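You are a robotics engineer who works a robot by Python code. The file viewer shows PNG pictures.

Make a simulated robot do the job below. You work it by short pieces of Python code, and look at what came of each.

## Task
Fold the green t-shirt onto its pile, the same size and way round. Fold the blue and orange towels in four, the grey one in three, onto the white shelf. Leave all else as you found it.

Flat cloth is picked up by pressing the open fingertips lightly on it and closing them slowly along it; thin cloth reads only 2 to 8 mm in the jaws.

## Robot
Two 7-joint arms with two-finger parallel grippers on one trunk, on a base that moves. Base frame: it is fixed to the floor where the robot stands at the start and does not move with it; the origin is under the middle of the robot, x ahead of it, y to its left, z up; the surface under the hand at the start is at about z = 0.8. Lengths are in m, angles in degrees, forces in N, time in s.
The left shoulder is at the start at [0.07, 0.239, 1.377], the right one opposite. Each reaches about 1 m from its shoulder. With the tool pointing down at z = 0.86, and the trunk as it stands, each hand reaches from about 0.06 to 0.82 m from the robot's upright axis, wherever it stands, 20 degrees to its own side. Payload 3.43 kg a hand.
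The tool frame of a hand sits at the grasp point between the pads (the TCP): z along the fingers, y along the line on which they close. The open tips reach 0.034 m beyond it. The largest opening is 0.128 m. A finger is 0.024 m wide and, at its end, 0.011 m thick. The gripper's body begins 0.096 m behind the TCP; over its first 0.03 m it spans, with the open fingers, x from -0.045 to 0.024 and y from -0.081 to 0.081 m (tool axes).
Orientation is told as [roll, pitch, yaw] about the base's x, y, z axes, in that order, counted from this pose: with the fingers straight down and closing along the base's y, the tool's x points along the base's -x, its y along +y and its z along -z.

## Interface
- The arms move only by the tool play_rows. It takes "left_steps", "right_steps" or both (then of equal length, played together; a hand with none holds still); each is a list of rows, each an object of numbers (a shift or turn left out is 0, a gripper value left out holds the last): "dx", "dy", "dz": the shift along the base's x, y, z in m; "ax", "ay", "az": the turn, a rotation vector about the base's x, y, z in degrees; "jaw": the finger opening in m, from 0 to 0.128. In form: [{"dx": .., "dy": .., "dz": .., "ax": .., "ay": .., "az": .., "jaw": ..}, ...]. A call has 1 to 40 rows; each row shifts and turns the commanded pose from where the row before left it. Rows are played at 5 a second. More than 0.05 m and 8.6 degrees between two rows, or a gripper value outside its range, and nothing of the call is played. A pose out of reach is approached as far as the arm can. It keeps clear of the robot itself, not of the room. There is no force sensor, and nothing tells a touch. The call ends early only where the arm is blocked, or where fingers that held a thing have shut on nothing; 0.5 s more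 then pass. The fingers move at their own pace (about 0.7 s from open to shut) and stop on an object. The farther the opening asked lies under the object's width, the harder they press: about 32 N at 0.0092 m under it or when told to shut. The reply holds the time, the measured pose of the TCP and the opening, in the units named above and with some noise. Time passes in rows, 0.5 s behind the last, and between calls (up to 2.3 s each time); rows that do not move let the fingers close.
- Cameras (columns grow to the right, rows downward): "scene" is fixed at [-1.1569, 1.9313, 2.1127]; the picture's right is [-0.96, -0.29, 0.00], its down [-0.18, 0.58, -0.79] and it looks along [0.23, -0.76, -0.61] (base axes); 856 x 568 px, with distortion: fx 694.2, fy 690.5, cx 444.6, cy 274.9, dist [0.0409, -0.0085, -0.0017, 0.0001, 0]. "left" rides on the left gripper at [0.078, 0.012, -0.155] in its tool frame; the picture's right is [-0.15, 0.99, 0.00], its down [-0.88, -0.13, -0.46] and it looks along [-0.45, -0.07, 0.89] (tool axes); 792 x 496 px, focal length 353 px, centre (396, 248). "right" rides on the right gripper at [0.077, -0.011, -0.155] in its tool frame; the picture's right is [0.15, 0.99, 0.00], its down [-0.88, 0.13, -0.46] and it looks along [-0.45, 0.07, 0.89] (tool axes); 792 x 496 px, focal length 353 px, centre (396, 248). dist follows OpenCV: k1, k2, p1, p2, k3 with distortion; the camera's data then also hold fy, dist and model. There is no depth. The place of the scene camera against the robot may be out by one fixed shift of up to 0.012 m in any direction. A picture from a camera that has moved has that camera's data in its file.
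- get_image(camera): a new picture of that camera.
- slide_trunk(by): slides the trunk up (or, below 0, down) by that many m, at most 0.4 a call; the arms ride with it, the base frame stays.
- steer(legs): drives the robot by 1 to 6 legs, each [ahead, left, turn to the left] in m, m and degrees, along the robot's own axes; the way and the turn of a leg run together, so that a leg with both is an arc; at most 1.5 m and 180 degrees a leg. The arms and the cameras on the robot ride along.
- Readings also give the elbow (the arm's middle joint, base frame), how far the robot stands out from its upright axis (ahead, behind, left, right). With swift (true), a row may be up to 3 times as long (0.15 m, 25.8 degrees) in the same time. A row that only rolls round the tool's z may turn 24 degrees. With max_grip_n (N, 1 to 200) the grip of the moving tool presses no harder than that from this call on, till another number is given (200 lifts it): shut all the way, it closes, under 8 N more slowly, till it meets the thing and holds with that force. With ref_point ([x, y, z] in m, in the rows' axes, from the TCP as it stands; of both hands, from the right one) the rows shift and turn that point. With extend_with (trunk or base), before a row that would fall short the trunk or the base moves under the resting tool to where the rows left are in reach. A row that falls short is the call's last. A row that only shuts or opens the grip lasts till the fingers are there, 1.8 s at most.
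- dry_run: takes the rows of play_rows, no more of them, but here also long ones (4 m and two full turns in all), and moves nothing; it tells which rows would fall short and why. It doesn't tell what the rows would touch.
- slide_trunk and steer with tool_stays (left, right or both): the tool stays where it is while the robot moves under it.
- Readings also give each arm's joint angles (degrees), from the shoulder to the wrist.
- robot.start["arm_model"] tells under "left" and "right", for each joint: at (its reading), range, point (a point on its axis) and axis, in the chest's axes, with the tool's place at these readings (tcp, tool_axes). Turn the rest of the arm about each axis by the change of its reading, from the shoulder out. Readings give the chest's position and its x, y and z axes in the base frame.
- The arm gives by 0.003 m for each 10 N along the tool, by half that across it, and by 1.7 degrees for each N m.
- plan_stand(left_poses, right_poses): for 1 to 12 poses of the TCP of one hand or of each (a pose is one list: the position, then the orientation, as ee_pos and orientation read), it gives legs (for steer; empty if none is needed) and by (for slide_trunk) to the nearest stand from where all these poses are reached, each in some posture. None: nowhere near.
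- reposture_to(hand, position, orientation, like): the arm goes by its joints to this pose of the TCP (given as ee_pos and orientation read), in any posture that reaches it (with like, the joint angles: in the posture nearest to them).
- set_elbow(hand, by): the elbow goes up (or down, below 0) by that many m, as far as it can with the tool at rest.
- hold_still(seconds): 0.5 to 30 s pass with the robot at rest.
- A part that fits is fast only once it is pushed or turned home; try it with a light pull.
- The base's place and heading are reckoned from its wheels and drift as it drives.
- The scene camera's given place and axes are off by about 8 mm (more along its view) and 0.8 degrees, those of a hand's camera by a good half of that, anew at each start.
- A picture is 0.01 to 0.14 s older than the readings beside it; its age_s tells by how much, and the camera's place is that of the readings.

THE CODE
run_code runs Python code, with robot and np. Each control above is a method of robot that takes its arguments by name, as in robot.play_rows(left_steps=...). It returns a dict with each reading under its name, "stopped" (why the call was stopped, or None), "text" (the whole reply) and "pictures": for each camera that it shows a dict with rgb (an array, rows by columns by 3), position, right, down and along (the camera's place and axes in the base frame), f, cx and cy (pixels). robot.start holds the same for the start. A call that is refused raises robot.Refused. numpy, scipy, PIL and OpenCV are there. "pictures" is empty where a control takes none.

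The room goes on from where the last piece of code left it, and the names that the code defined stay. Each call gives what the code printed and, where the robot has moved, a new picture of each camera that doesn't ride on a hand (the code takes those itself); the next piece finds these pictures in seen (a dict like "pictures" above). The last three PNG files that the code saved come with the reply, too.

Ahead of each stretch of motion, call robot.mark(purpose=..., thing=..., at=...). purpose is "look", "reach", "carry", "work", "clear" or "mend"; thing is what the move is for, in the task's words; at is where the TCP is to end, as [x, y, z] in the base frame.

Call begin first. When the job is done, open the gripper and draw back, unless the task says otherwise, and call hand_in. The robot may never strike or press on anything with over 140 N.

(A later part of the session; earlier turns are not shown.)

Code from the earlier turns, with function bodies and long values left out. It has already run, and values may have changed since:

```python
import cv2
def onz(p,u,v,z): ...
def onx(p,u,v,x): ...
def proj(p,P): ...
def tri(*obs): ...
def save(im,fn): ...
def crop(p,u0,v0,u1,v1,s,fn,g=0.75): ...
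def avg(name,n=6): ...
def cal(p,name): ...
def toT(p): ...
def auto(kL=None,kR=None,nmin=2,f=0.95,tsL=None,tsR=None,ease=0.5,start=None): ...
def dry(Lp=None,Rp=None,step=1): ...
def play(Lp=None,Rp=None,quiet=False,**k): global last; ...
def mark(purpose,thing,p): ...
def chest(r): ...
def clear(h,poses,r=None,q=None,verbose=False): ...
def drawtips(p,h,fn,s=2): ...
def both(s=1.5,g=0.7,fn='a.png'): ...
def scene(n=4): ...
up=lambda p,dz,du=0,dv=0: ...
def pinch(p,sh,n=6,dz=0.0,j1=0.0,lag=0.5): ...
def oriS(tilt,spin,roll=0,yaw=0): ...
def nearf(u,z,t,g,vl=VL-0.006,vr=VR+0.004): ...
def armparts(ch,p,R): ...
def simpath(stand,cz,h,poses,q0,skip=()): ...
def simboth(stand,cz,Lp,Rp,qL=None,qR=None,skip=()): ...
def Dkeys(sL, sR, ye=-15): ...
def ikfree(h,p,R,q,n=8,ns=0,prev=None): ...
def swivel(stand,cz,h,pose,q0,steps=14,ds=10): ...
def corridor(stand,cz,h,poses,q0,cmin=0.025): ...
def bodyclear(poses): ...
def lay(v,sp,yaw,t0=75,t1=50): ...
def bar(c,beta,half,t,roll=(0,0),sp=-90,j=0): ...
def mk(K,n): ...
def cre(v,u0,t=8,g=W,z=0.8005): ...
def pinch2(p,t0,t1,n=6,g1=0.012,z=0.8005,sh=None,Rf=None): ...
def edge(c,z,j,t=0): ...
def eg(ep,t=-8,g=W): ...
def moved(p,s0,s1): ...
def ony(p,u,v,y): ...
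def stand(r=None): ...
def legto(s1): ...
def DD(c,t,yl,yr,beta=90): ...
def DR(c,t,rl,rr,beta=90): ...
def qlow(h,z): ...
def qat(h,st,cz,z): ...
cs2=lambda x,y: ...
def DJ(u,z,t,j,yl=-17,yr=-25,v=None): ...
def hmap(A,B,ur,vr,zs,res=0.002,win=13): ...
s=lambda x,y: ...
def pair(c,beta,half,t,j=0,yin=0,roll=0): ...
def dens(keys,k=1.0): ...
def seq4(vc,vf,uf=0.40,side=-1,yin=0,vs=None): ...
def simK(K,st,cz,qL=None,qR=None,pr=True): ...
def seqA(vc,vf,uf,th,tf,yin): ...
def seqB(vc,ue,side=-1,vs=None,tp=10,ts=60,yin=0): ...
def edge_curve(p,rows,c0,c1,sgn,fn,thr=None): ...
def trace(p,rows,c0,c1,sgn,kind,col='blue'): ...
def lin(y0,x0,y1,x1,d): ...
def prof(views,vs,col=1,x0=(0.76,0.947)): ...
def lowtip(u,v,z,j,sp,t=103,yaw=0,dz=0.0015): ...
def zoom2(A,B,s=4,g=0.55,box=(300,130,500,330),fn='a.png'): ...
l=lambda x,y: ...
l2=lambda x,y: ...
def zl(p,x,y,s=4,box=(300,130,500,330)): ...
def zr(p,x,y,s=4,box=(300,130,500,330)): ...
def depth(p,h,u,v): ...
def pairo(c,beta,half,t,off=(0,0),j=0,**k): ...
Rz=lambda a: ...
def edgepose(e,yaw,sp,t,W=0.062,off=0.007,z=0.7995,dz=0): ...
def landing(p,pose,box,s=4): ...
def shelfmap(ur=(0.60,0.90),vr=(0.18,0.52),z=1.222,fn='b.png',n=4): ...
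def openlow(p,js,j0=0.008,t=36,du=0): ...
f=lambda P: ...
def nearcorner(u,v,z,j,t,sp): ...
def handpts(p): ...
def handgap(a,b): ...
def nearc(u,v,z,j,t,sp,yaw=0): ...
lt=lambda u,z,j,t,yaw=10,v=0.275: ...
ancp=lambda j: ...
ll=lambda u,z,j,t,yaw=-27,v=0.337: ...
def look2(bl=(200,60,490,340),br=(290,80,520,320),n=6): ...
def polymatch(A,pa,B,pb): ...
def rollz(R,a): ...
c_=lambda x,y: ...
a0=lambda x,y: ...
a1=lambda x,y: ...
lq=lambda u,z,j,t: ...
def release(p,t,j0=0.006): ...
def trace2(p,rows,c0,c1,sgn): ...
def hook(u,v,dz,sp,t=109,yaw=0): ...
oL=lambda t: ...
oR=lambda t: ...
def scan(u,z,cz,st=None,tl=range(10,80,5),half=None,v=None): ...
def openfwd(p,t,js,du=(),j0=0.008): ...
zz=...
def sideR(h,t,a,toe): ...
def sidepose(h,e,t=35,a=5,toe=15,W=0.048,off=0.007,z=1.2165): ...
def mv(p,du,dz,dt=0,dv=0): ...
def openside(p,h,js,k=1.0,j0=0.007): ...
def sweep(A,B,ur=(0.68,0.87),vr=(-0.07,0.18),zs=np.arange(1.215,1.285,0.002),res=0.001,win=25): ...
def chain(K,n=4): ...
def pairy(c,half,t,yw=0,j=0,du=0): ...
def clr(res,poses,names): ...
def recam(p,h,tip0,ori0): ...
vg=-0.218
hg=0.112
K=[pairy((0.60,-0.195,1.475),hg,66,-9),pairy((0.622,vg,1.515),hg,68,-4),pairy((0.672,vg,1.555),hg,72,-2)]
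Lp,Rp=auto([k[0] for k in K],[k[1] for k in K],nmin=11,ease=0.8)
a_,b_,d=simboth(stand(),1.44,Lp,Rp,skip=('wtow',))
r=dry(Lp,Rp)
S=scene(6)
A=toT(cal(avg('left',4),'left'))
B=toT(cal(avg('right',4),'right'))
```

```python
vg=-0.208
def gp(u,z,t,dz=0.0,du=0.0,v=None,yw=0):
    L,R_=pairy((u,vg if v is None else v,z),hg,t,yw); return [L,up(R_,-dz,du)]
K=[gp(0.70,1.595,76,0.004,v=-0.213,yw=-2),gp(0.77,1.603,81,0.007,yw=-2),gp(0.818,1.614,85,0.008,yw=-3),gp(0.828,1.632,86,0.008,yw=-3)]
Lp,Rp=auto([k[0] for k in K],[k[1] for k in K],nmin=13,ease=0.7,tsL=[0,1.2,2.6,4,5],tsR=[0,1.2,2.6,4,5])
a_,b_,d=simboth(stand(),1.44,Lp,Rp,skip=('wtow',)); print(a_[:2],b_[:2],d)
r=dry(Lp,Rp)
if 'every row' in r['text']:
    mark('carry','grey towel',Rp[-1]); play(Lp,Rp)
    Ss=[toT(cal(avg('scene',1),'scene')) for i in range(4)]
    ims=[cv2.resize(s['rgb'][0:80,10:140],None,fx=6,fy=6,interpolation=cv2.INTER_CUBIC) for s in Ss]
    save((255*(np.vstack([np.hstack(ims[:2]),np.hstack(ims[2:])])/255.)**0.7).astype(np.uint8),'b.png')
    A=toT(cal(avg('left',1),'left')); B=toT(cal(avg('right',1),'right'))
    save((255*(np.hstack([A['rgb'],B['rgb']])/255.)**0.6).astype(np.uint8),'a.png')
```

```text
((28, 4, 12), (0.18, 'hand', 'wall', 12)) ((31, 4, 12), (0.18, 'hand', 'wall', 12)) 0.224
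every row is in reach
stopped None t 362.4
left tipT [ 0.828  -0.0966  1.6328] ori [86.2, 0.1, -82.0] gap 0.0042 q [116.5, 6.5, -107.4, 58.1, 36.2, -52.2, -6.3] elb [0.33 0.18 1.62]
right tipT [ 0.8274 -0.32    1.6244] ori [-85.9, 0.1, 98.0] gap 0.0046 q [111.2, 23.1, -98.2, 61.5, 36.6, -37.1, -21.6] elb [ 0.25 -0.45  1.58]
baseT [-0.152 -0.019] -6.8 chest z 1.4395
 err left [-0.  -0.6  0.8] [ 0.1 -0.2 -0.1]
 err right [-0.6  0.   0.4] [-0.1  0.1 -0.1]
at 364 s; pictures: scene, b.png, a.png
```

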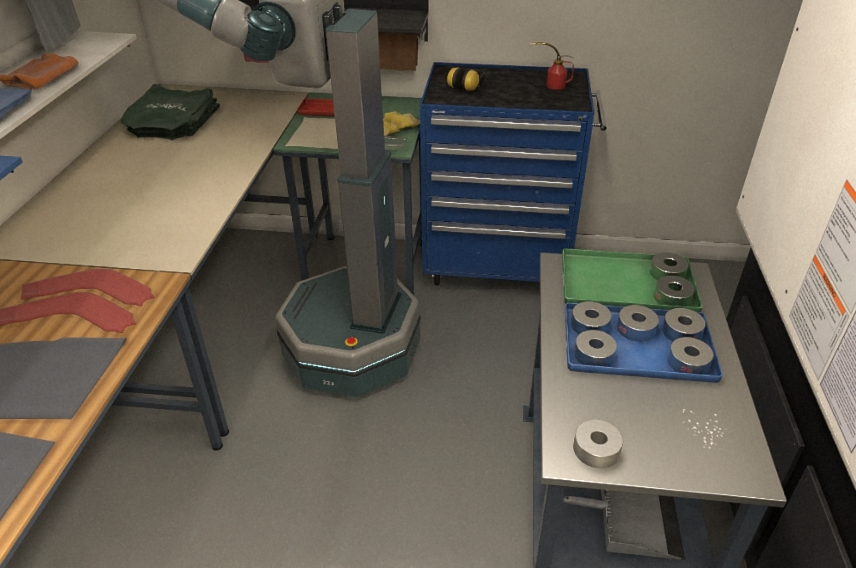

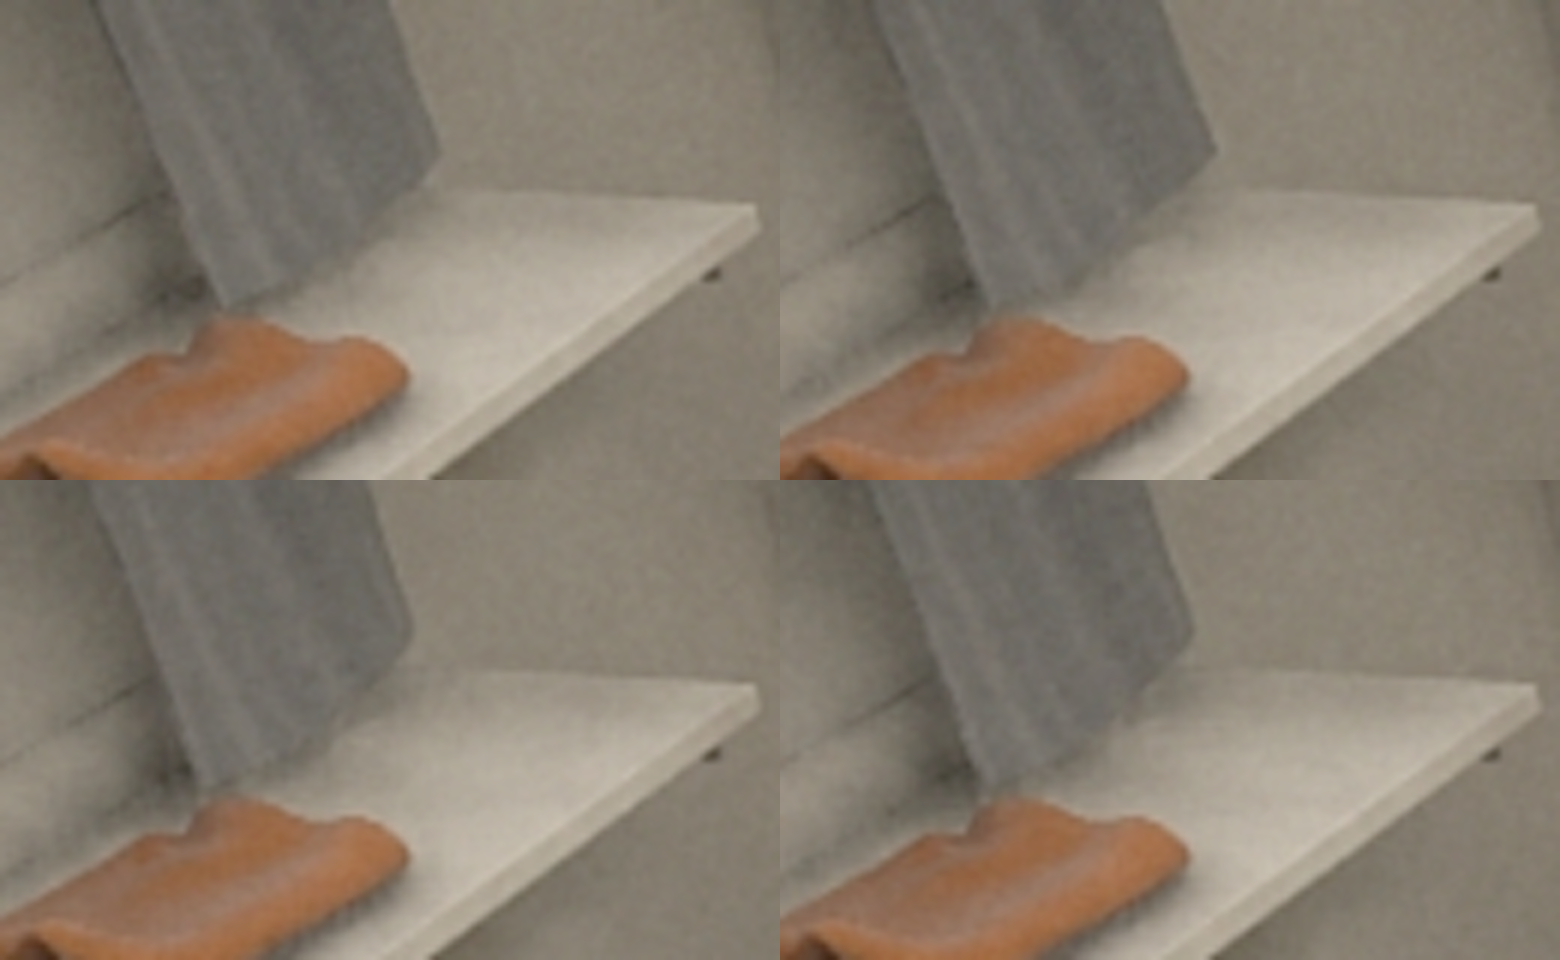

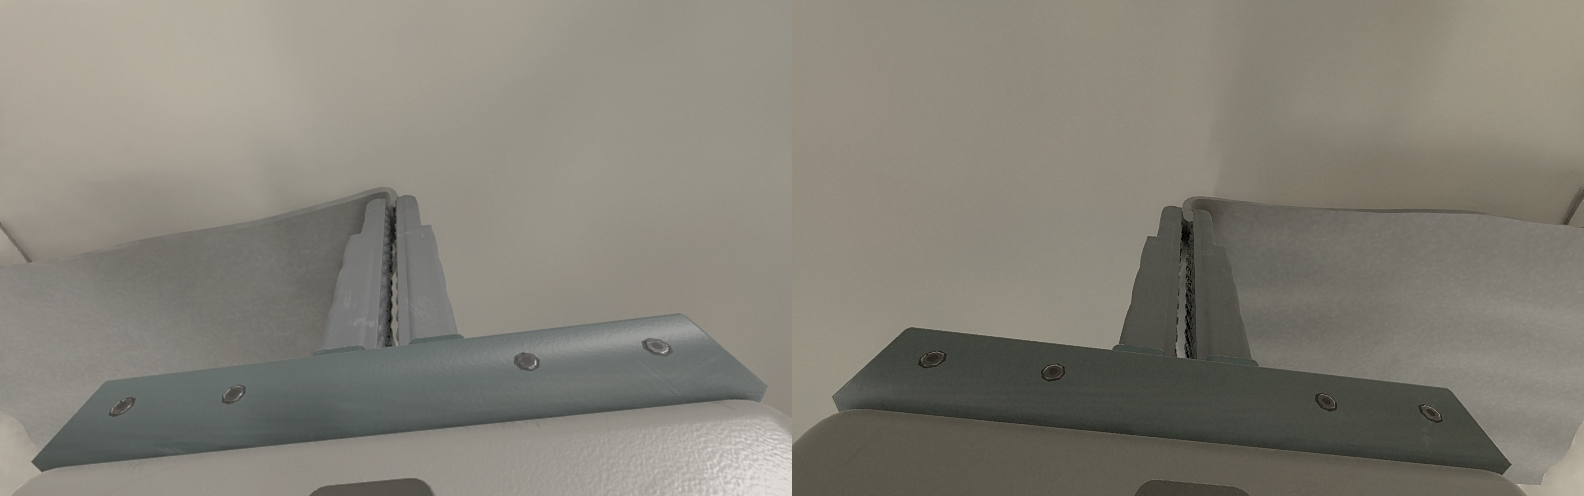

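```python
for u in (0.83,0.845): print(u,onx(S,46.3,51.7,u).round(3),onx(S,80.8,25.5,u).round(3))
K=[gp(0.808,1.612,84,0.008,yw=-3),gp(0.775,1.585,78,0.008,yw=-2),gp(0.73,1.54,68,0.008,yw=-1),gp(0.682,1.488,58,0.008)]
Lp,Rp=auto([k[0] for k in K],[k[1] for k in K],nmin=13,ease=0.4)
a_,b_,d=simboth(stand(),1.44,Lp,Rp,skip=('wtow',)); print(a_[:2],b_[:2],d)
r=dry(Lp,Rp)
if 'every row' in r['text']:
    mark('work','grey towel',Rp[-1]); play(Lp,Rp)
    A,B=shelfmap(ur=(0.62,0.92),vr=(-0.42,-0.02))
    S=scene(6); crop(S,10,0,140,80,10,'c.png',0.7)
```

```text
0.83 [ 0.83  -0.109  1.233] [ 0.83  -0.346  1.246]
0.845 [ 0.845 -0.13   1.225] [ 0.845 -0.37   1.238]
((29, 2, 0), (0.188, 'hand', 'wall', 0)) ((35, 4, 0), (0.188, 'hand', 'wall', 0)) 0.224
every row is in reach
stopped None t 368.6
left tipT [ 0.6815 -0.0968  1.4889] ori [58.1, 0.2, -79.0] gap 0.0036 q [119.1, 12.2, -104.1, 84.4, 60.8, -74.8, -5.2] elb [0.33 0.22 1.64]
right tipT [ 0.6807 -0.3202  1.4805] ori [-58.1, 0.2, 101.0] gap 0.0048 q [115.9, 36.9, -101.8, 91.1, 63.0, -56.5, -30.5] elb [ 0.19 -0.54  1.59]
baseT [-0.152 -0.019] -6.8 chest z 1.4409
 err left [-0.5 -0.8  0.9] [ 0.2 -0.1 -0.1]
 err right [-1.3 -0.2  0.5] [-0.2 -0.1 -0.1]
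at 369 s; pictures: scene, a.png, b.png, c.png
```

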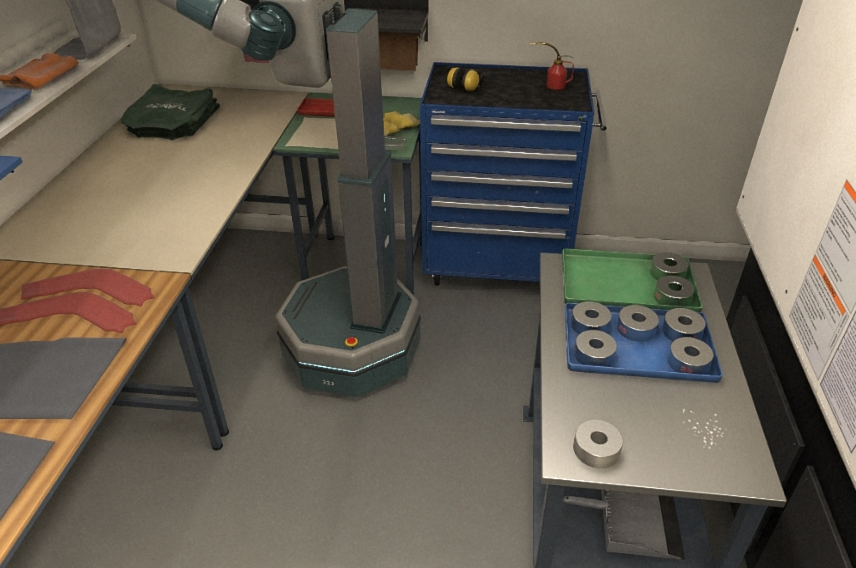

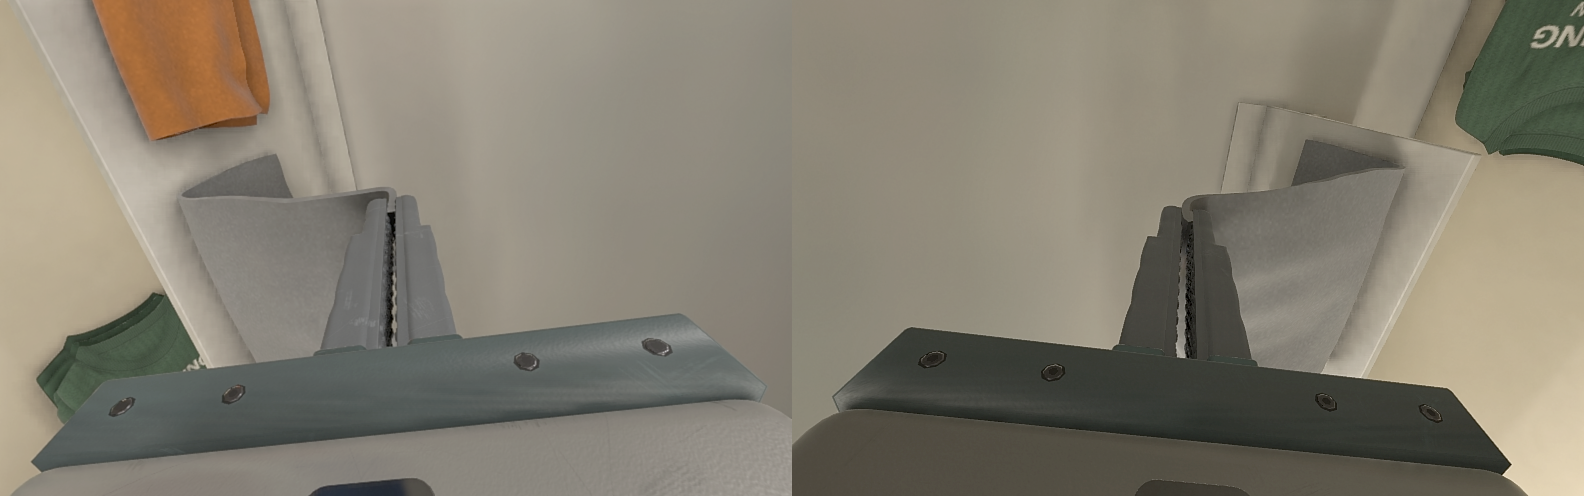

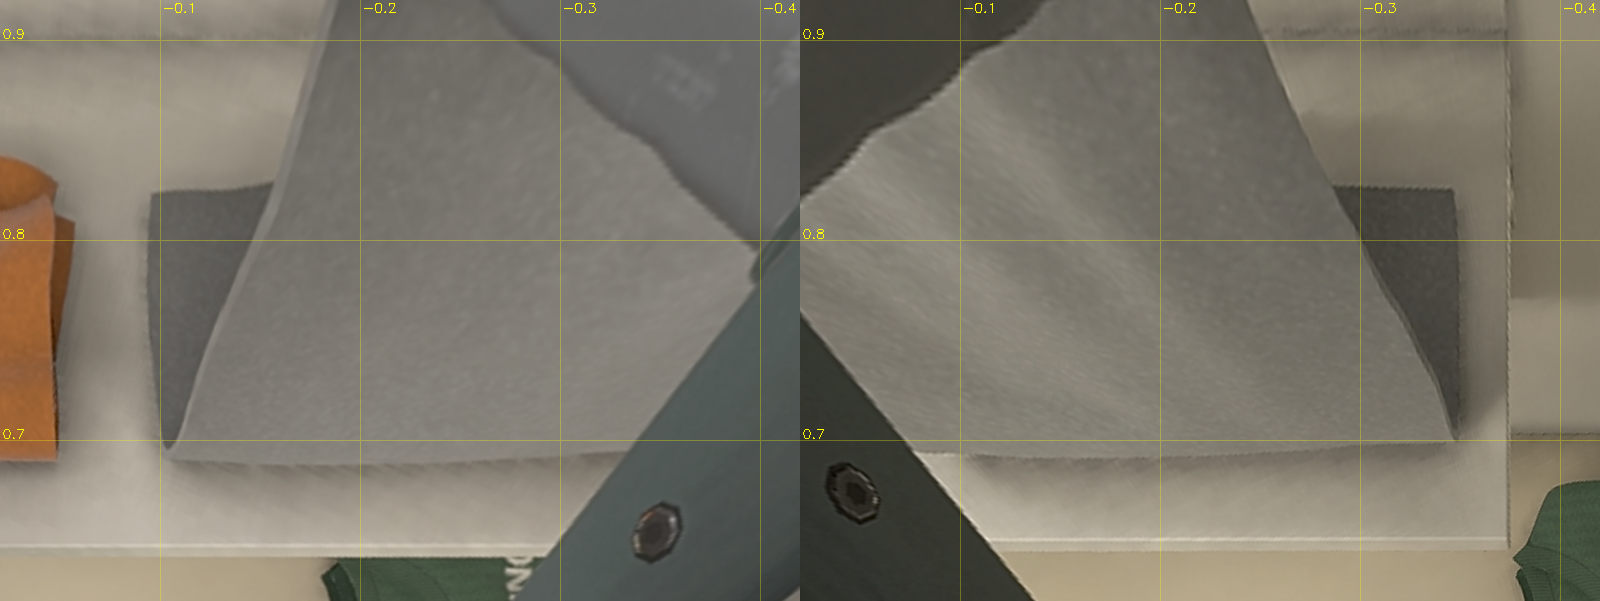

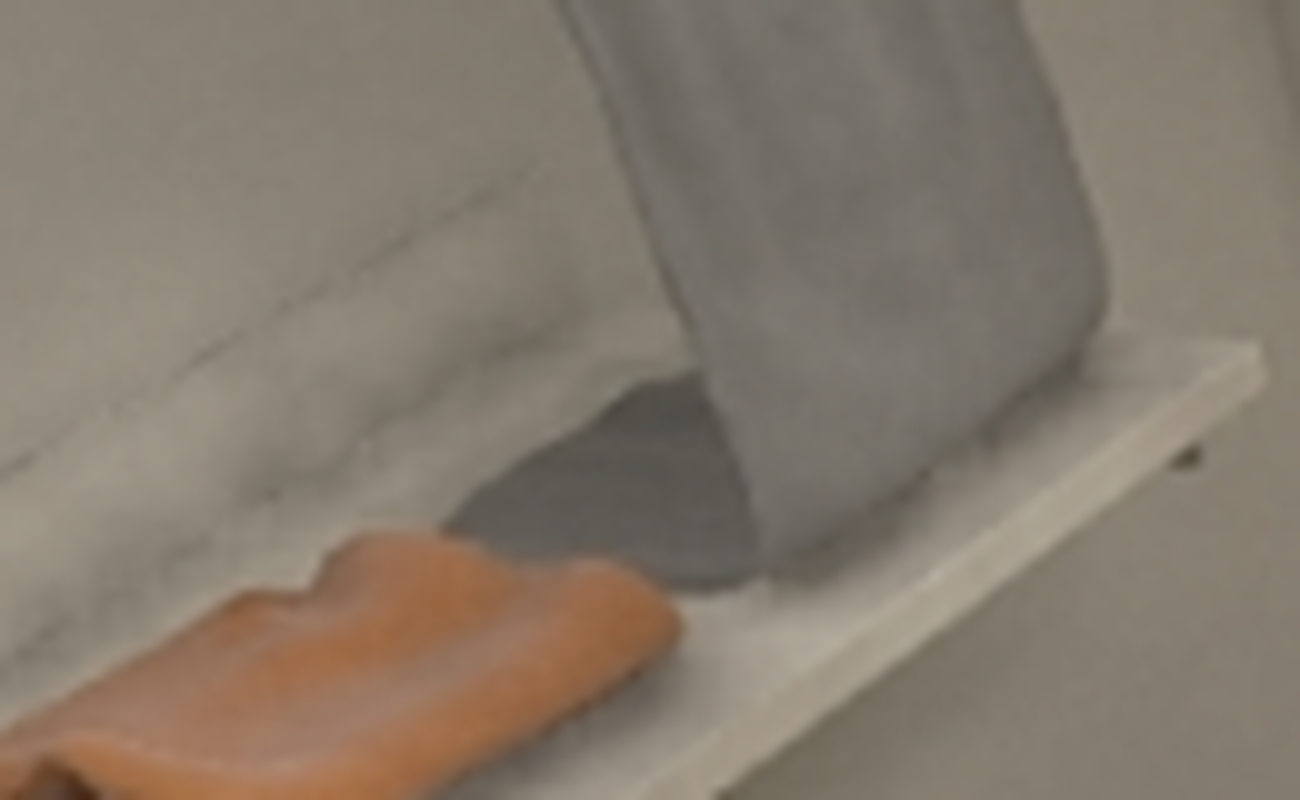

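```python
A=toT(cal(avg('left',6),'left')); B=toT(cal(avg('right',6),'right'))
a=cv2.resize(A['rgb'][170:260,345:435],None,fx=9,fy=9,interpolation=cv2.INTER_CUBIC); b=cv2.resize(B['rgb'][180:270,350:440],None,fx=9,fy=9,interpolation=cv2.INTER_CUBIC)
save((255*(np.hstack([a,b])/255.)**0.5).astype(np.uint8),'grip.png')
vg=-0.218
K=[gp(0.724,1.457,58,0.008,v=-0.213),gp(0.772,1.405,60,0.008),gp(0.817,1.351,62,0.008)]
Lp,Rp=auto([k[0] for k in K],[k[1] for k in K],nmin=13,ease=0.4)
a_,b_,d=simboth(stand(),1.44,Lp,Rp,skip=('wtow',)); print(a_[:2],b_[:2],d)
r=dry(Lp,Rp)
if 'every row' in r['text']:
    mark('work','grey towel',Rp[-1]); play(Lp,Rp)
    A,B=shelfmap(ur=(0.62,0.92),vr=(-0.42,-0.02))
```

```text
((27, 2, 12), (0.086, 'body', 'orange', 12)) ((34, 4, 12), (0.113, 'body', 'white', 12)) 0.224
every row is in reach
stopped None t 372.2
left tipT [ 0.8164 -0.1058  1.3522] ori [62.3, 0.0, -78.8] gap 0.0036 q [103.3, 4.5, -111.2, 59.6, 48.3, -56.7, -6.1] elb [0.36 0.16 1.53]
right tipT [ 0.8168 -0.3292  1.3433] ori [-61.8, 0.2, 101.2] gap 0.0046 q [99.2, 25.5, -103.5, 64.2, 53.6, -37.1, -33.3] elb [ 0.27 -0.47  1.5 ]
baseT [-0.152 -0.019] -6.8 chest z 1.4403
 err left [-0.6  0.2  1.2] [ 0.  -0.3  0.1]
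 err right [-0.2  0.8  0.3] [-0.2  0.2  0.1]
at 372 s; pictures: scene, grip.png, a.png, b.png
```

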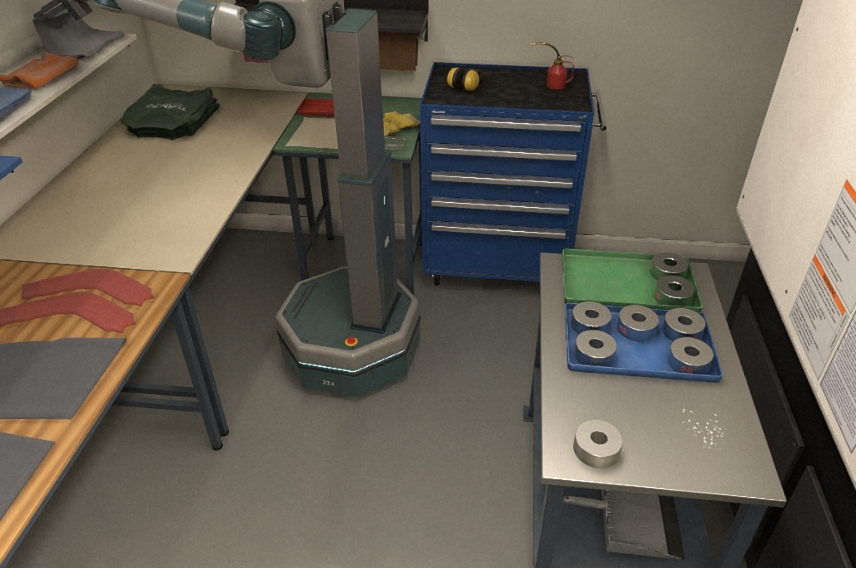

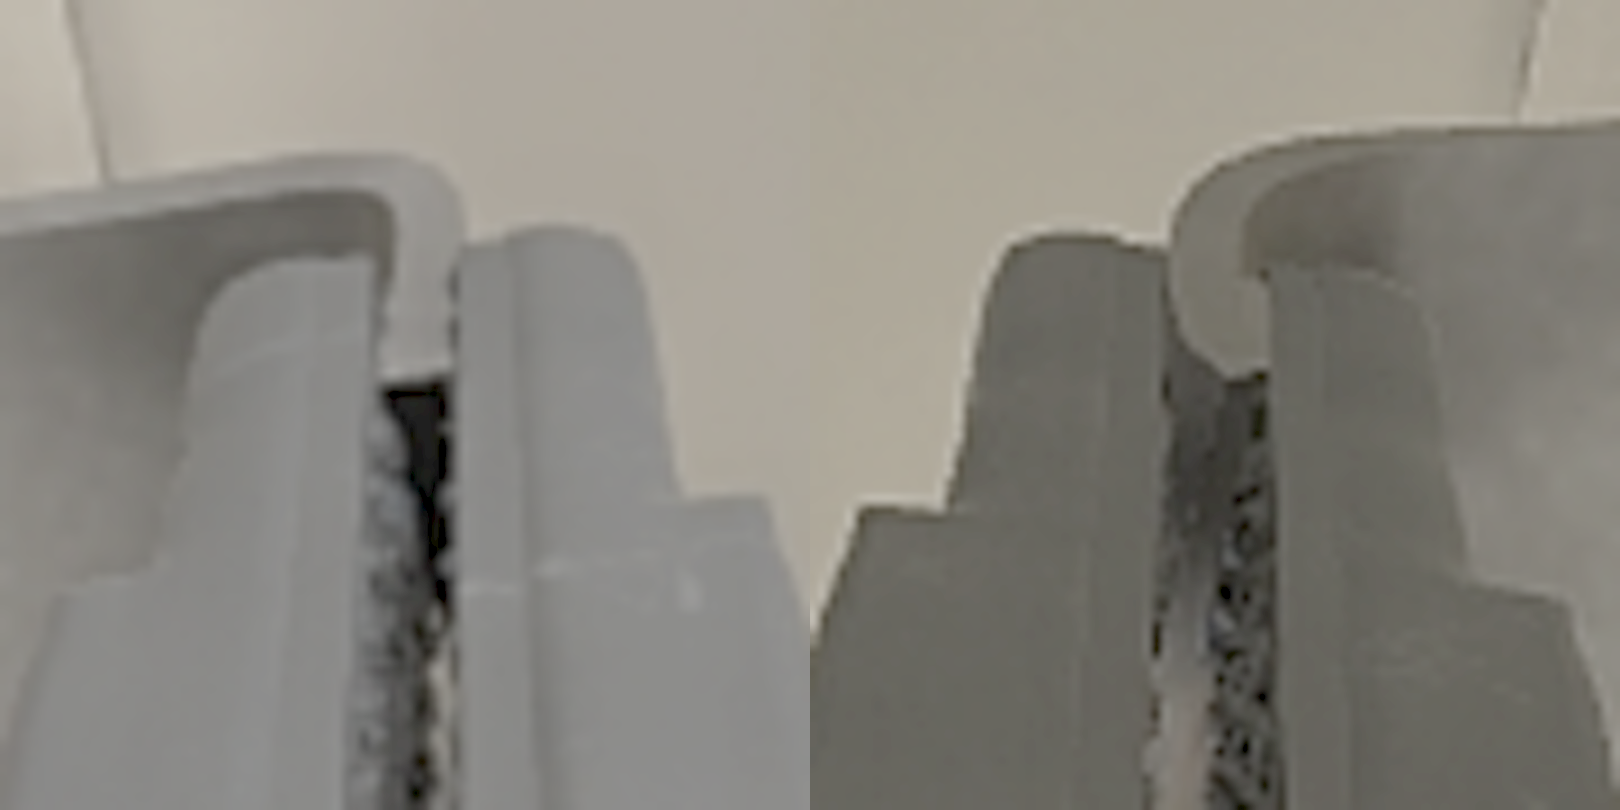

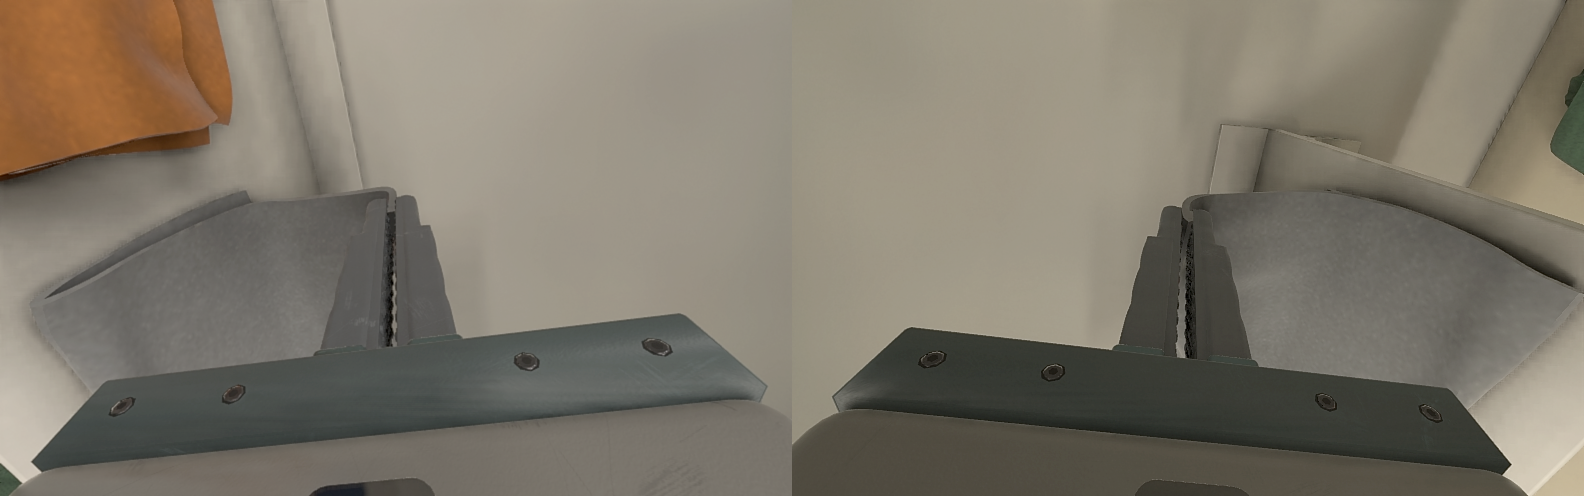

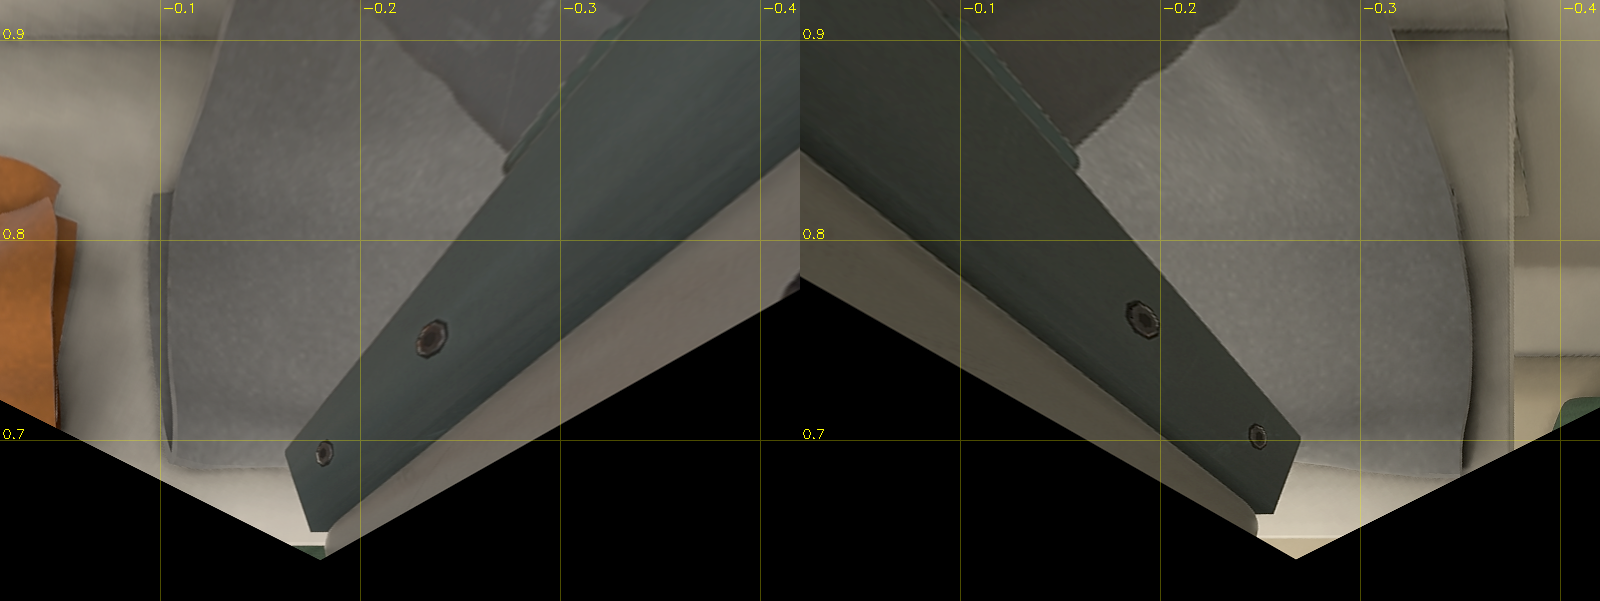

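```python
vg=-0.214
K=[gp(0.782,1.345,58,0.008,0.001,v=-0.216),gp(0.742,1.32,54,0.006,0.004),gp(0.716,1.286,51,0.003,0.006),gp(0.706,1.252,50,0.0,0.007)]
Lp,Rp=auto([k[0] for k in K],[k[1] for k in K],nmin=11,ease=0.4)
a_,b_,d=simboth(stand(),1.44,Lp,Rp,skip=('wtow',)); print(a_[:2],b_[:2],d,clr(b_,Rp,('dark',)))
r=dry(Lp,Rp)
if 'every row' in r['text']:
    mark('work','grey towel',Rp[-1]); play(Lp,Rp)
    A,B=shelfmap(ur=(0.62,0.92),vr=(-0.42,-0.02)); zz(A,B)
```

```text
((27, 2, 0), (0.091, 'body', 'orange', 0)) ((37, 4, 0), (0.094, 'hand', 'white', 10)) 0.224 {'dark': (0.193, 'upper', 10)}
every row is in reach
stopped None t 374.9
left tipT [ 0.7058 -0.1017  1.2532] ori [50.3, -0.1, -79.0] gap 0.0036 q [101.7, 10.3, -110.9, 81.6, 51.2, -67.1, 3.0] elb [0.37 0.2  1.52]
right tipT [ 0.7123 -0.3252  1.2527] ori [-50.1, -0.2, 101.0] gap 0.0048 q [99.1, 33.9, -107.1, 85.2, 53.4, -47.1, -25.0] elb [ 0.23 -0.52  1.49]
baseT [-0.152 -0.019] -6.8 chest z 1.4405
 err left [-0.2  0.3  1.2] [-0.1 -0.3 -0.1]
 err right [-0.7  0.8  0.7] [ 0.2 -0.1 -0.1]
at 377 s; pictures: scene, a.png, b.png, c.png
```

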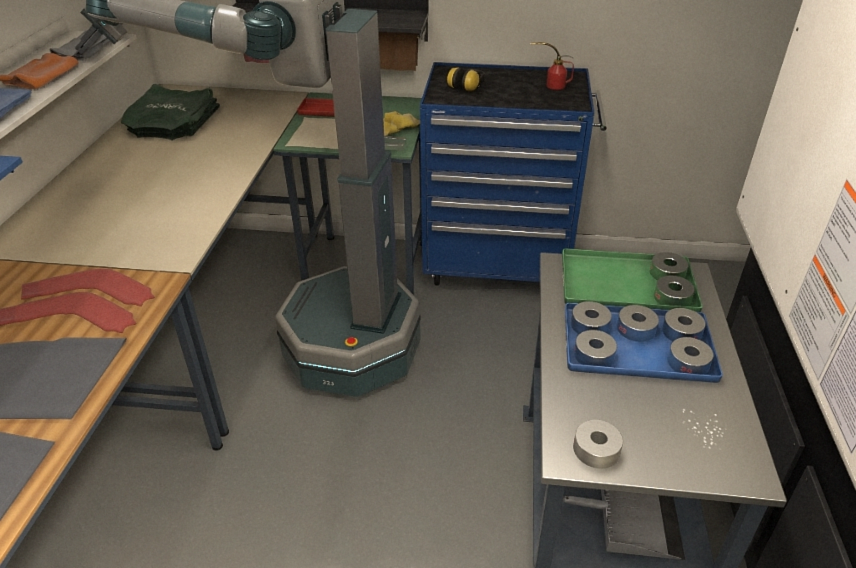

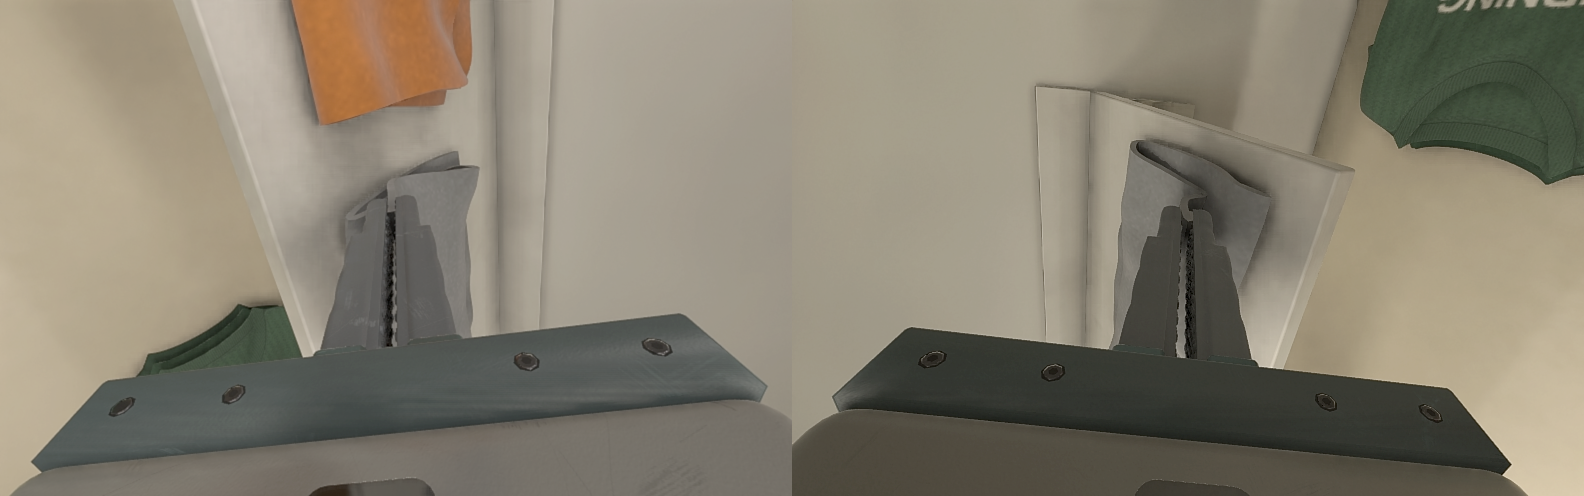

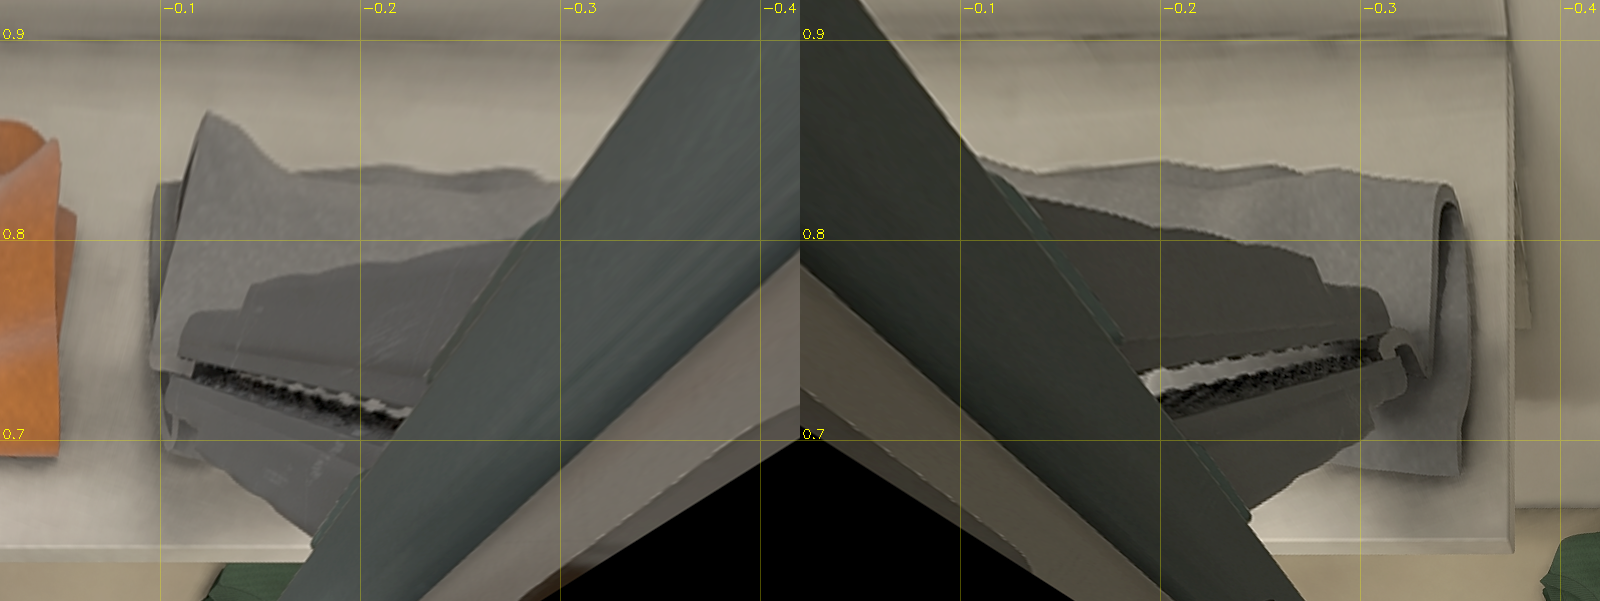

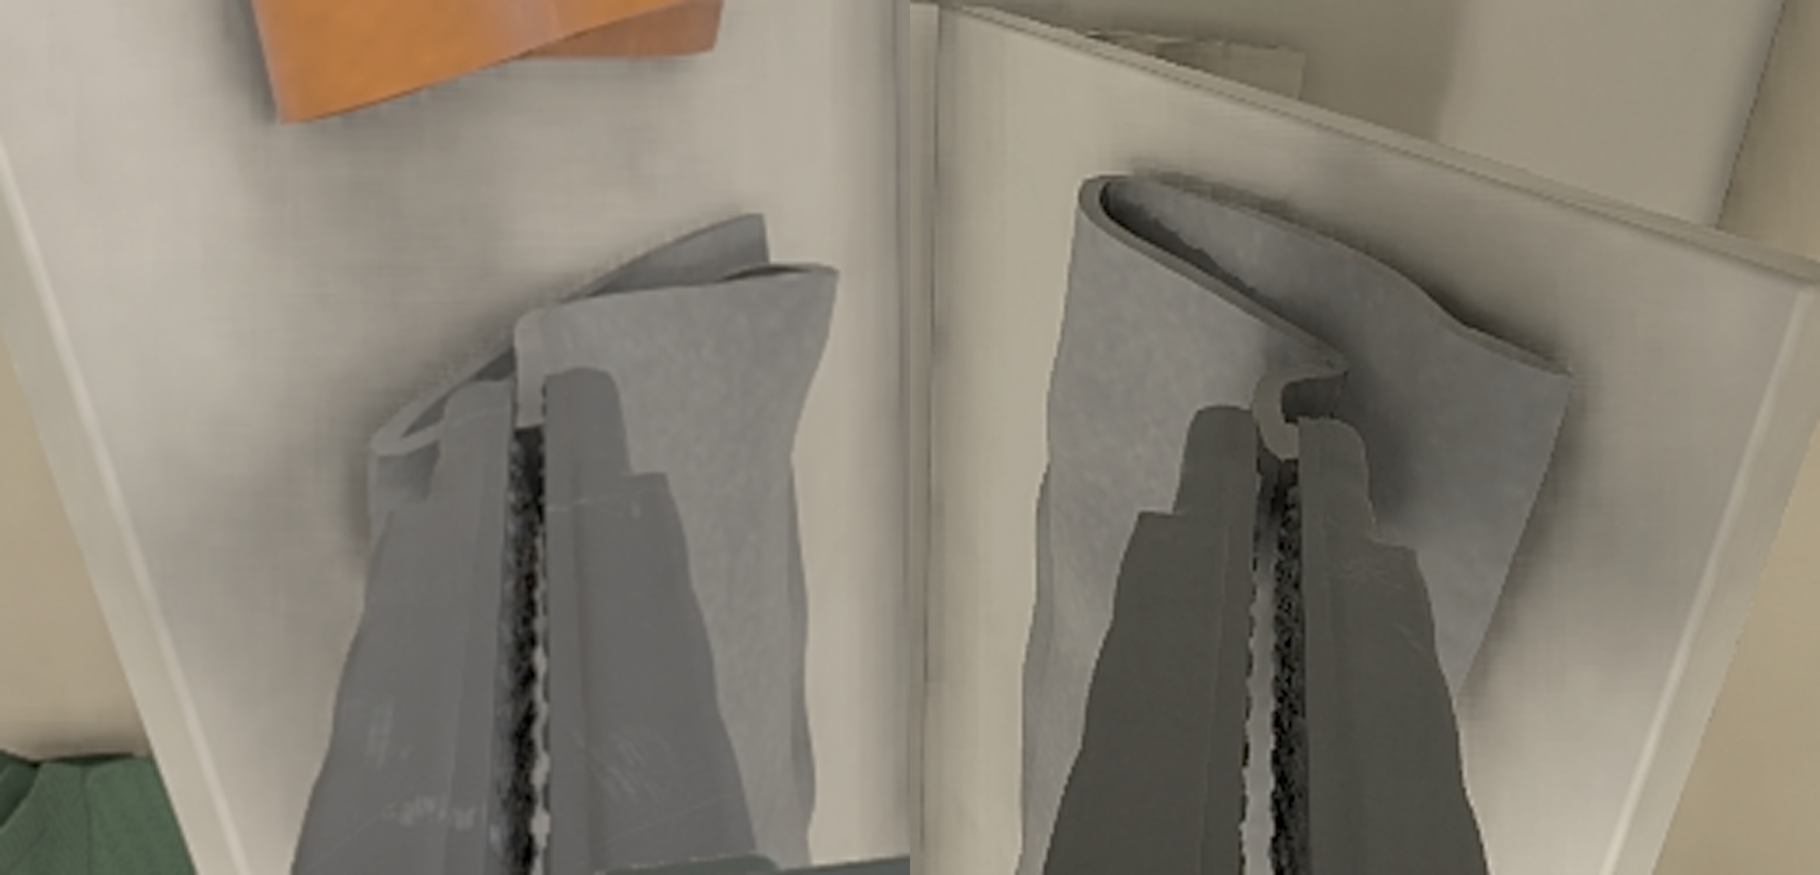

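```python
S=scene(10); crop(S,35,15,145,75,12,'a.png',0.7)
A=toT(cal(avg('left',10),'left')); B=toT(cal(avg('right',10),'right'))
crop(A,330,135,500,345,6,'b.png',0.5); crop(B,305,125,490,350,6,'c.png',0.5)
for z in (1.23,1.24,1.25,1.26,1.27): 
    P=onz(A,479,167,z); print(P.round(3),((proj(S,P)[0]-[35,15])*12).round(),proj(B,P).round())
```

```text
[ 0.85  -0.118  1.23 ] [ 91. 435.] [[307. 340.]]
[ 0.831 -0.112  1.24 ] [129. 411.] [[307. 358.]]
[ 0.813 -0.106  1.25 ] [168. 387.] [[306. 377.]]
[ 0.794 -0.1    1.26 ] [207. 363.] [[305. 398.]]
[ 0.776 -0.094  1.27 ] [247. 338.] [[305. 420.]]
at 385 s; pictures: a.png, b.png, c.png
```

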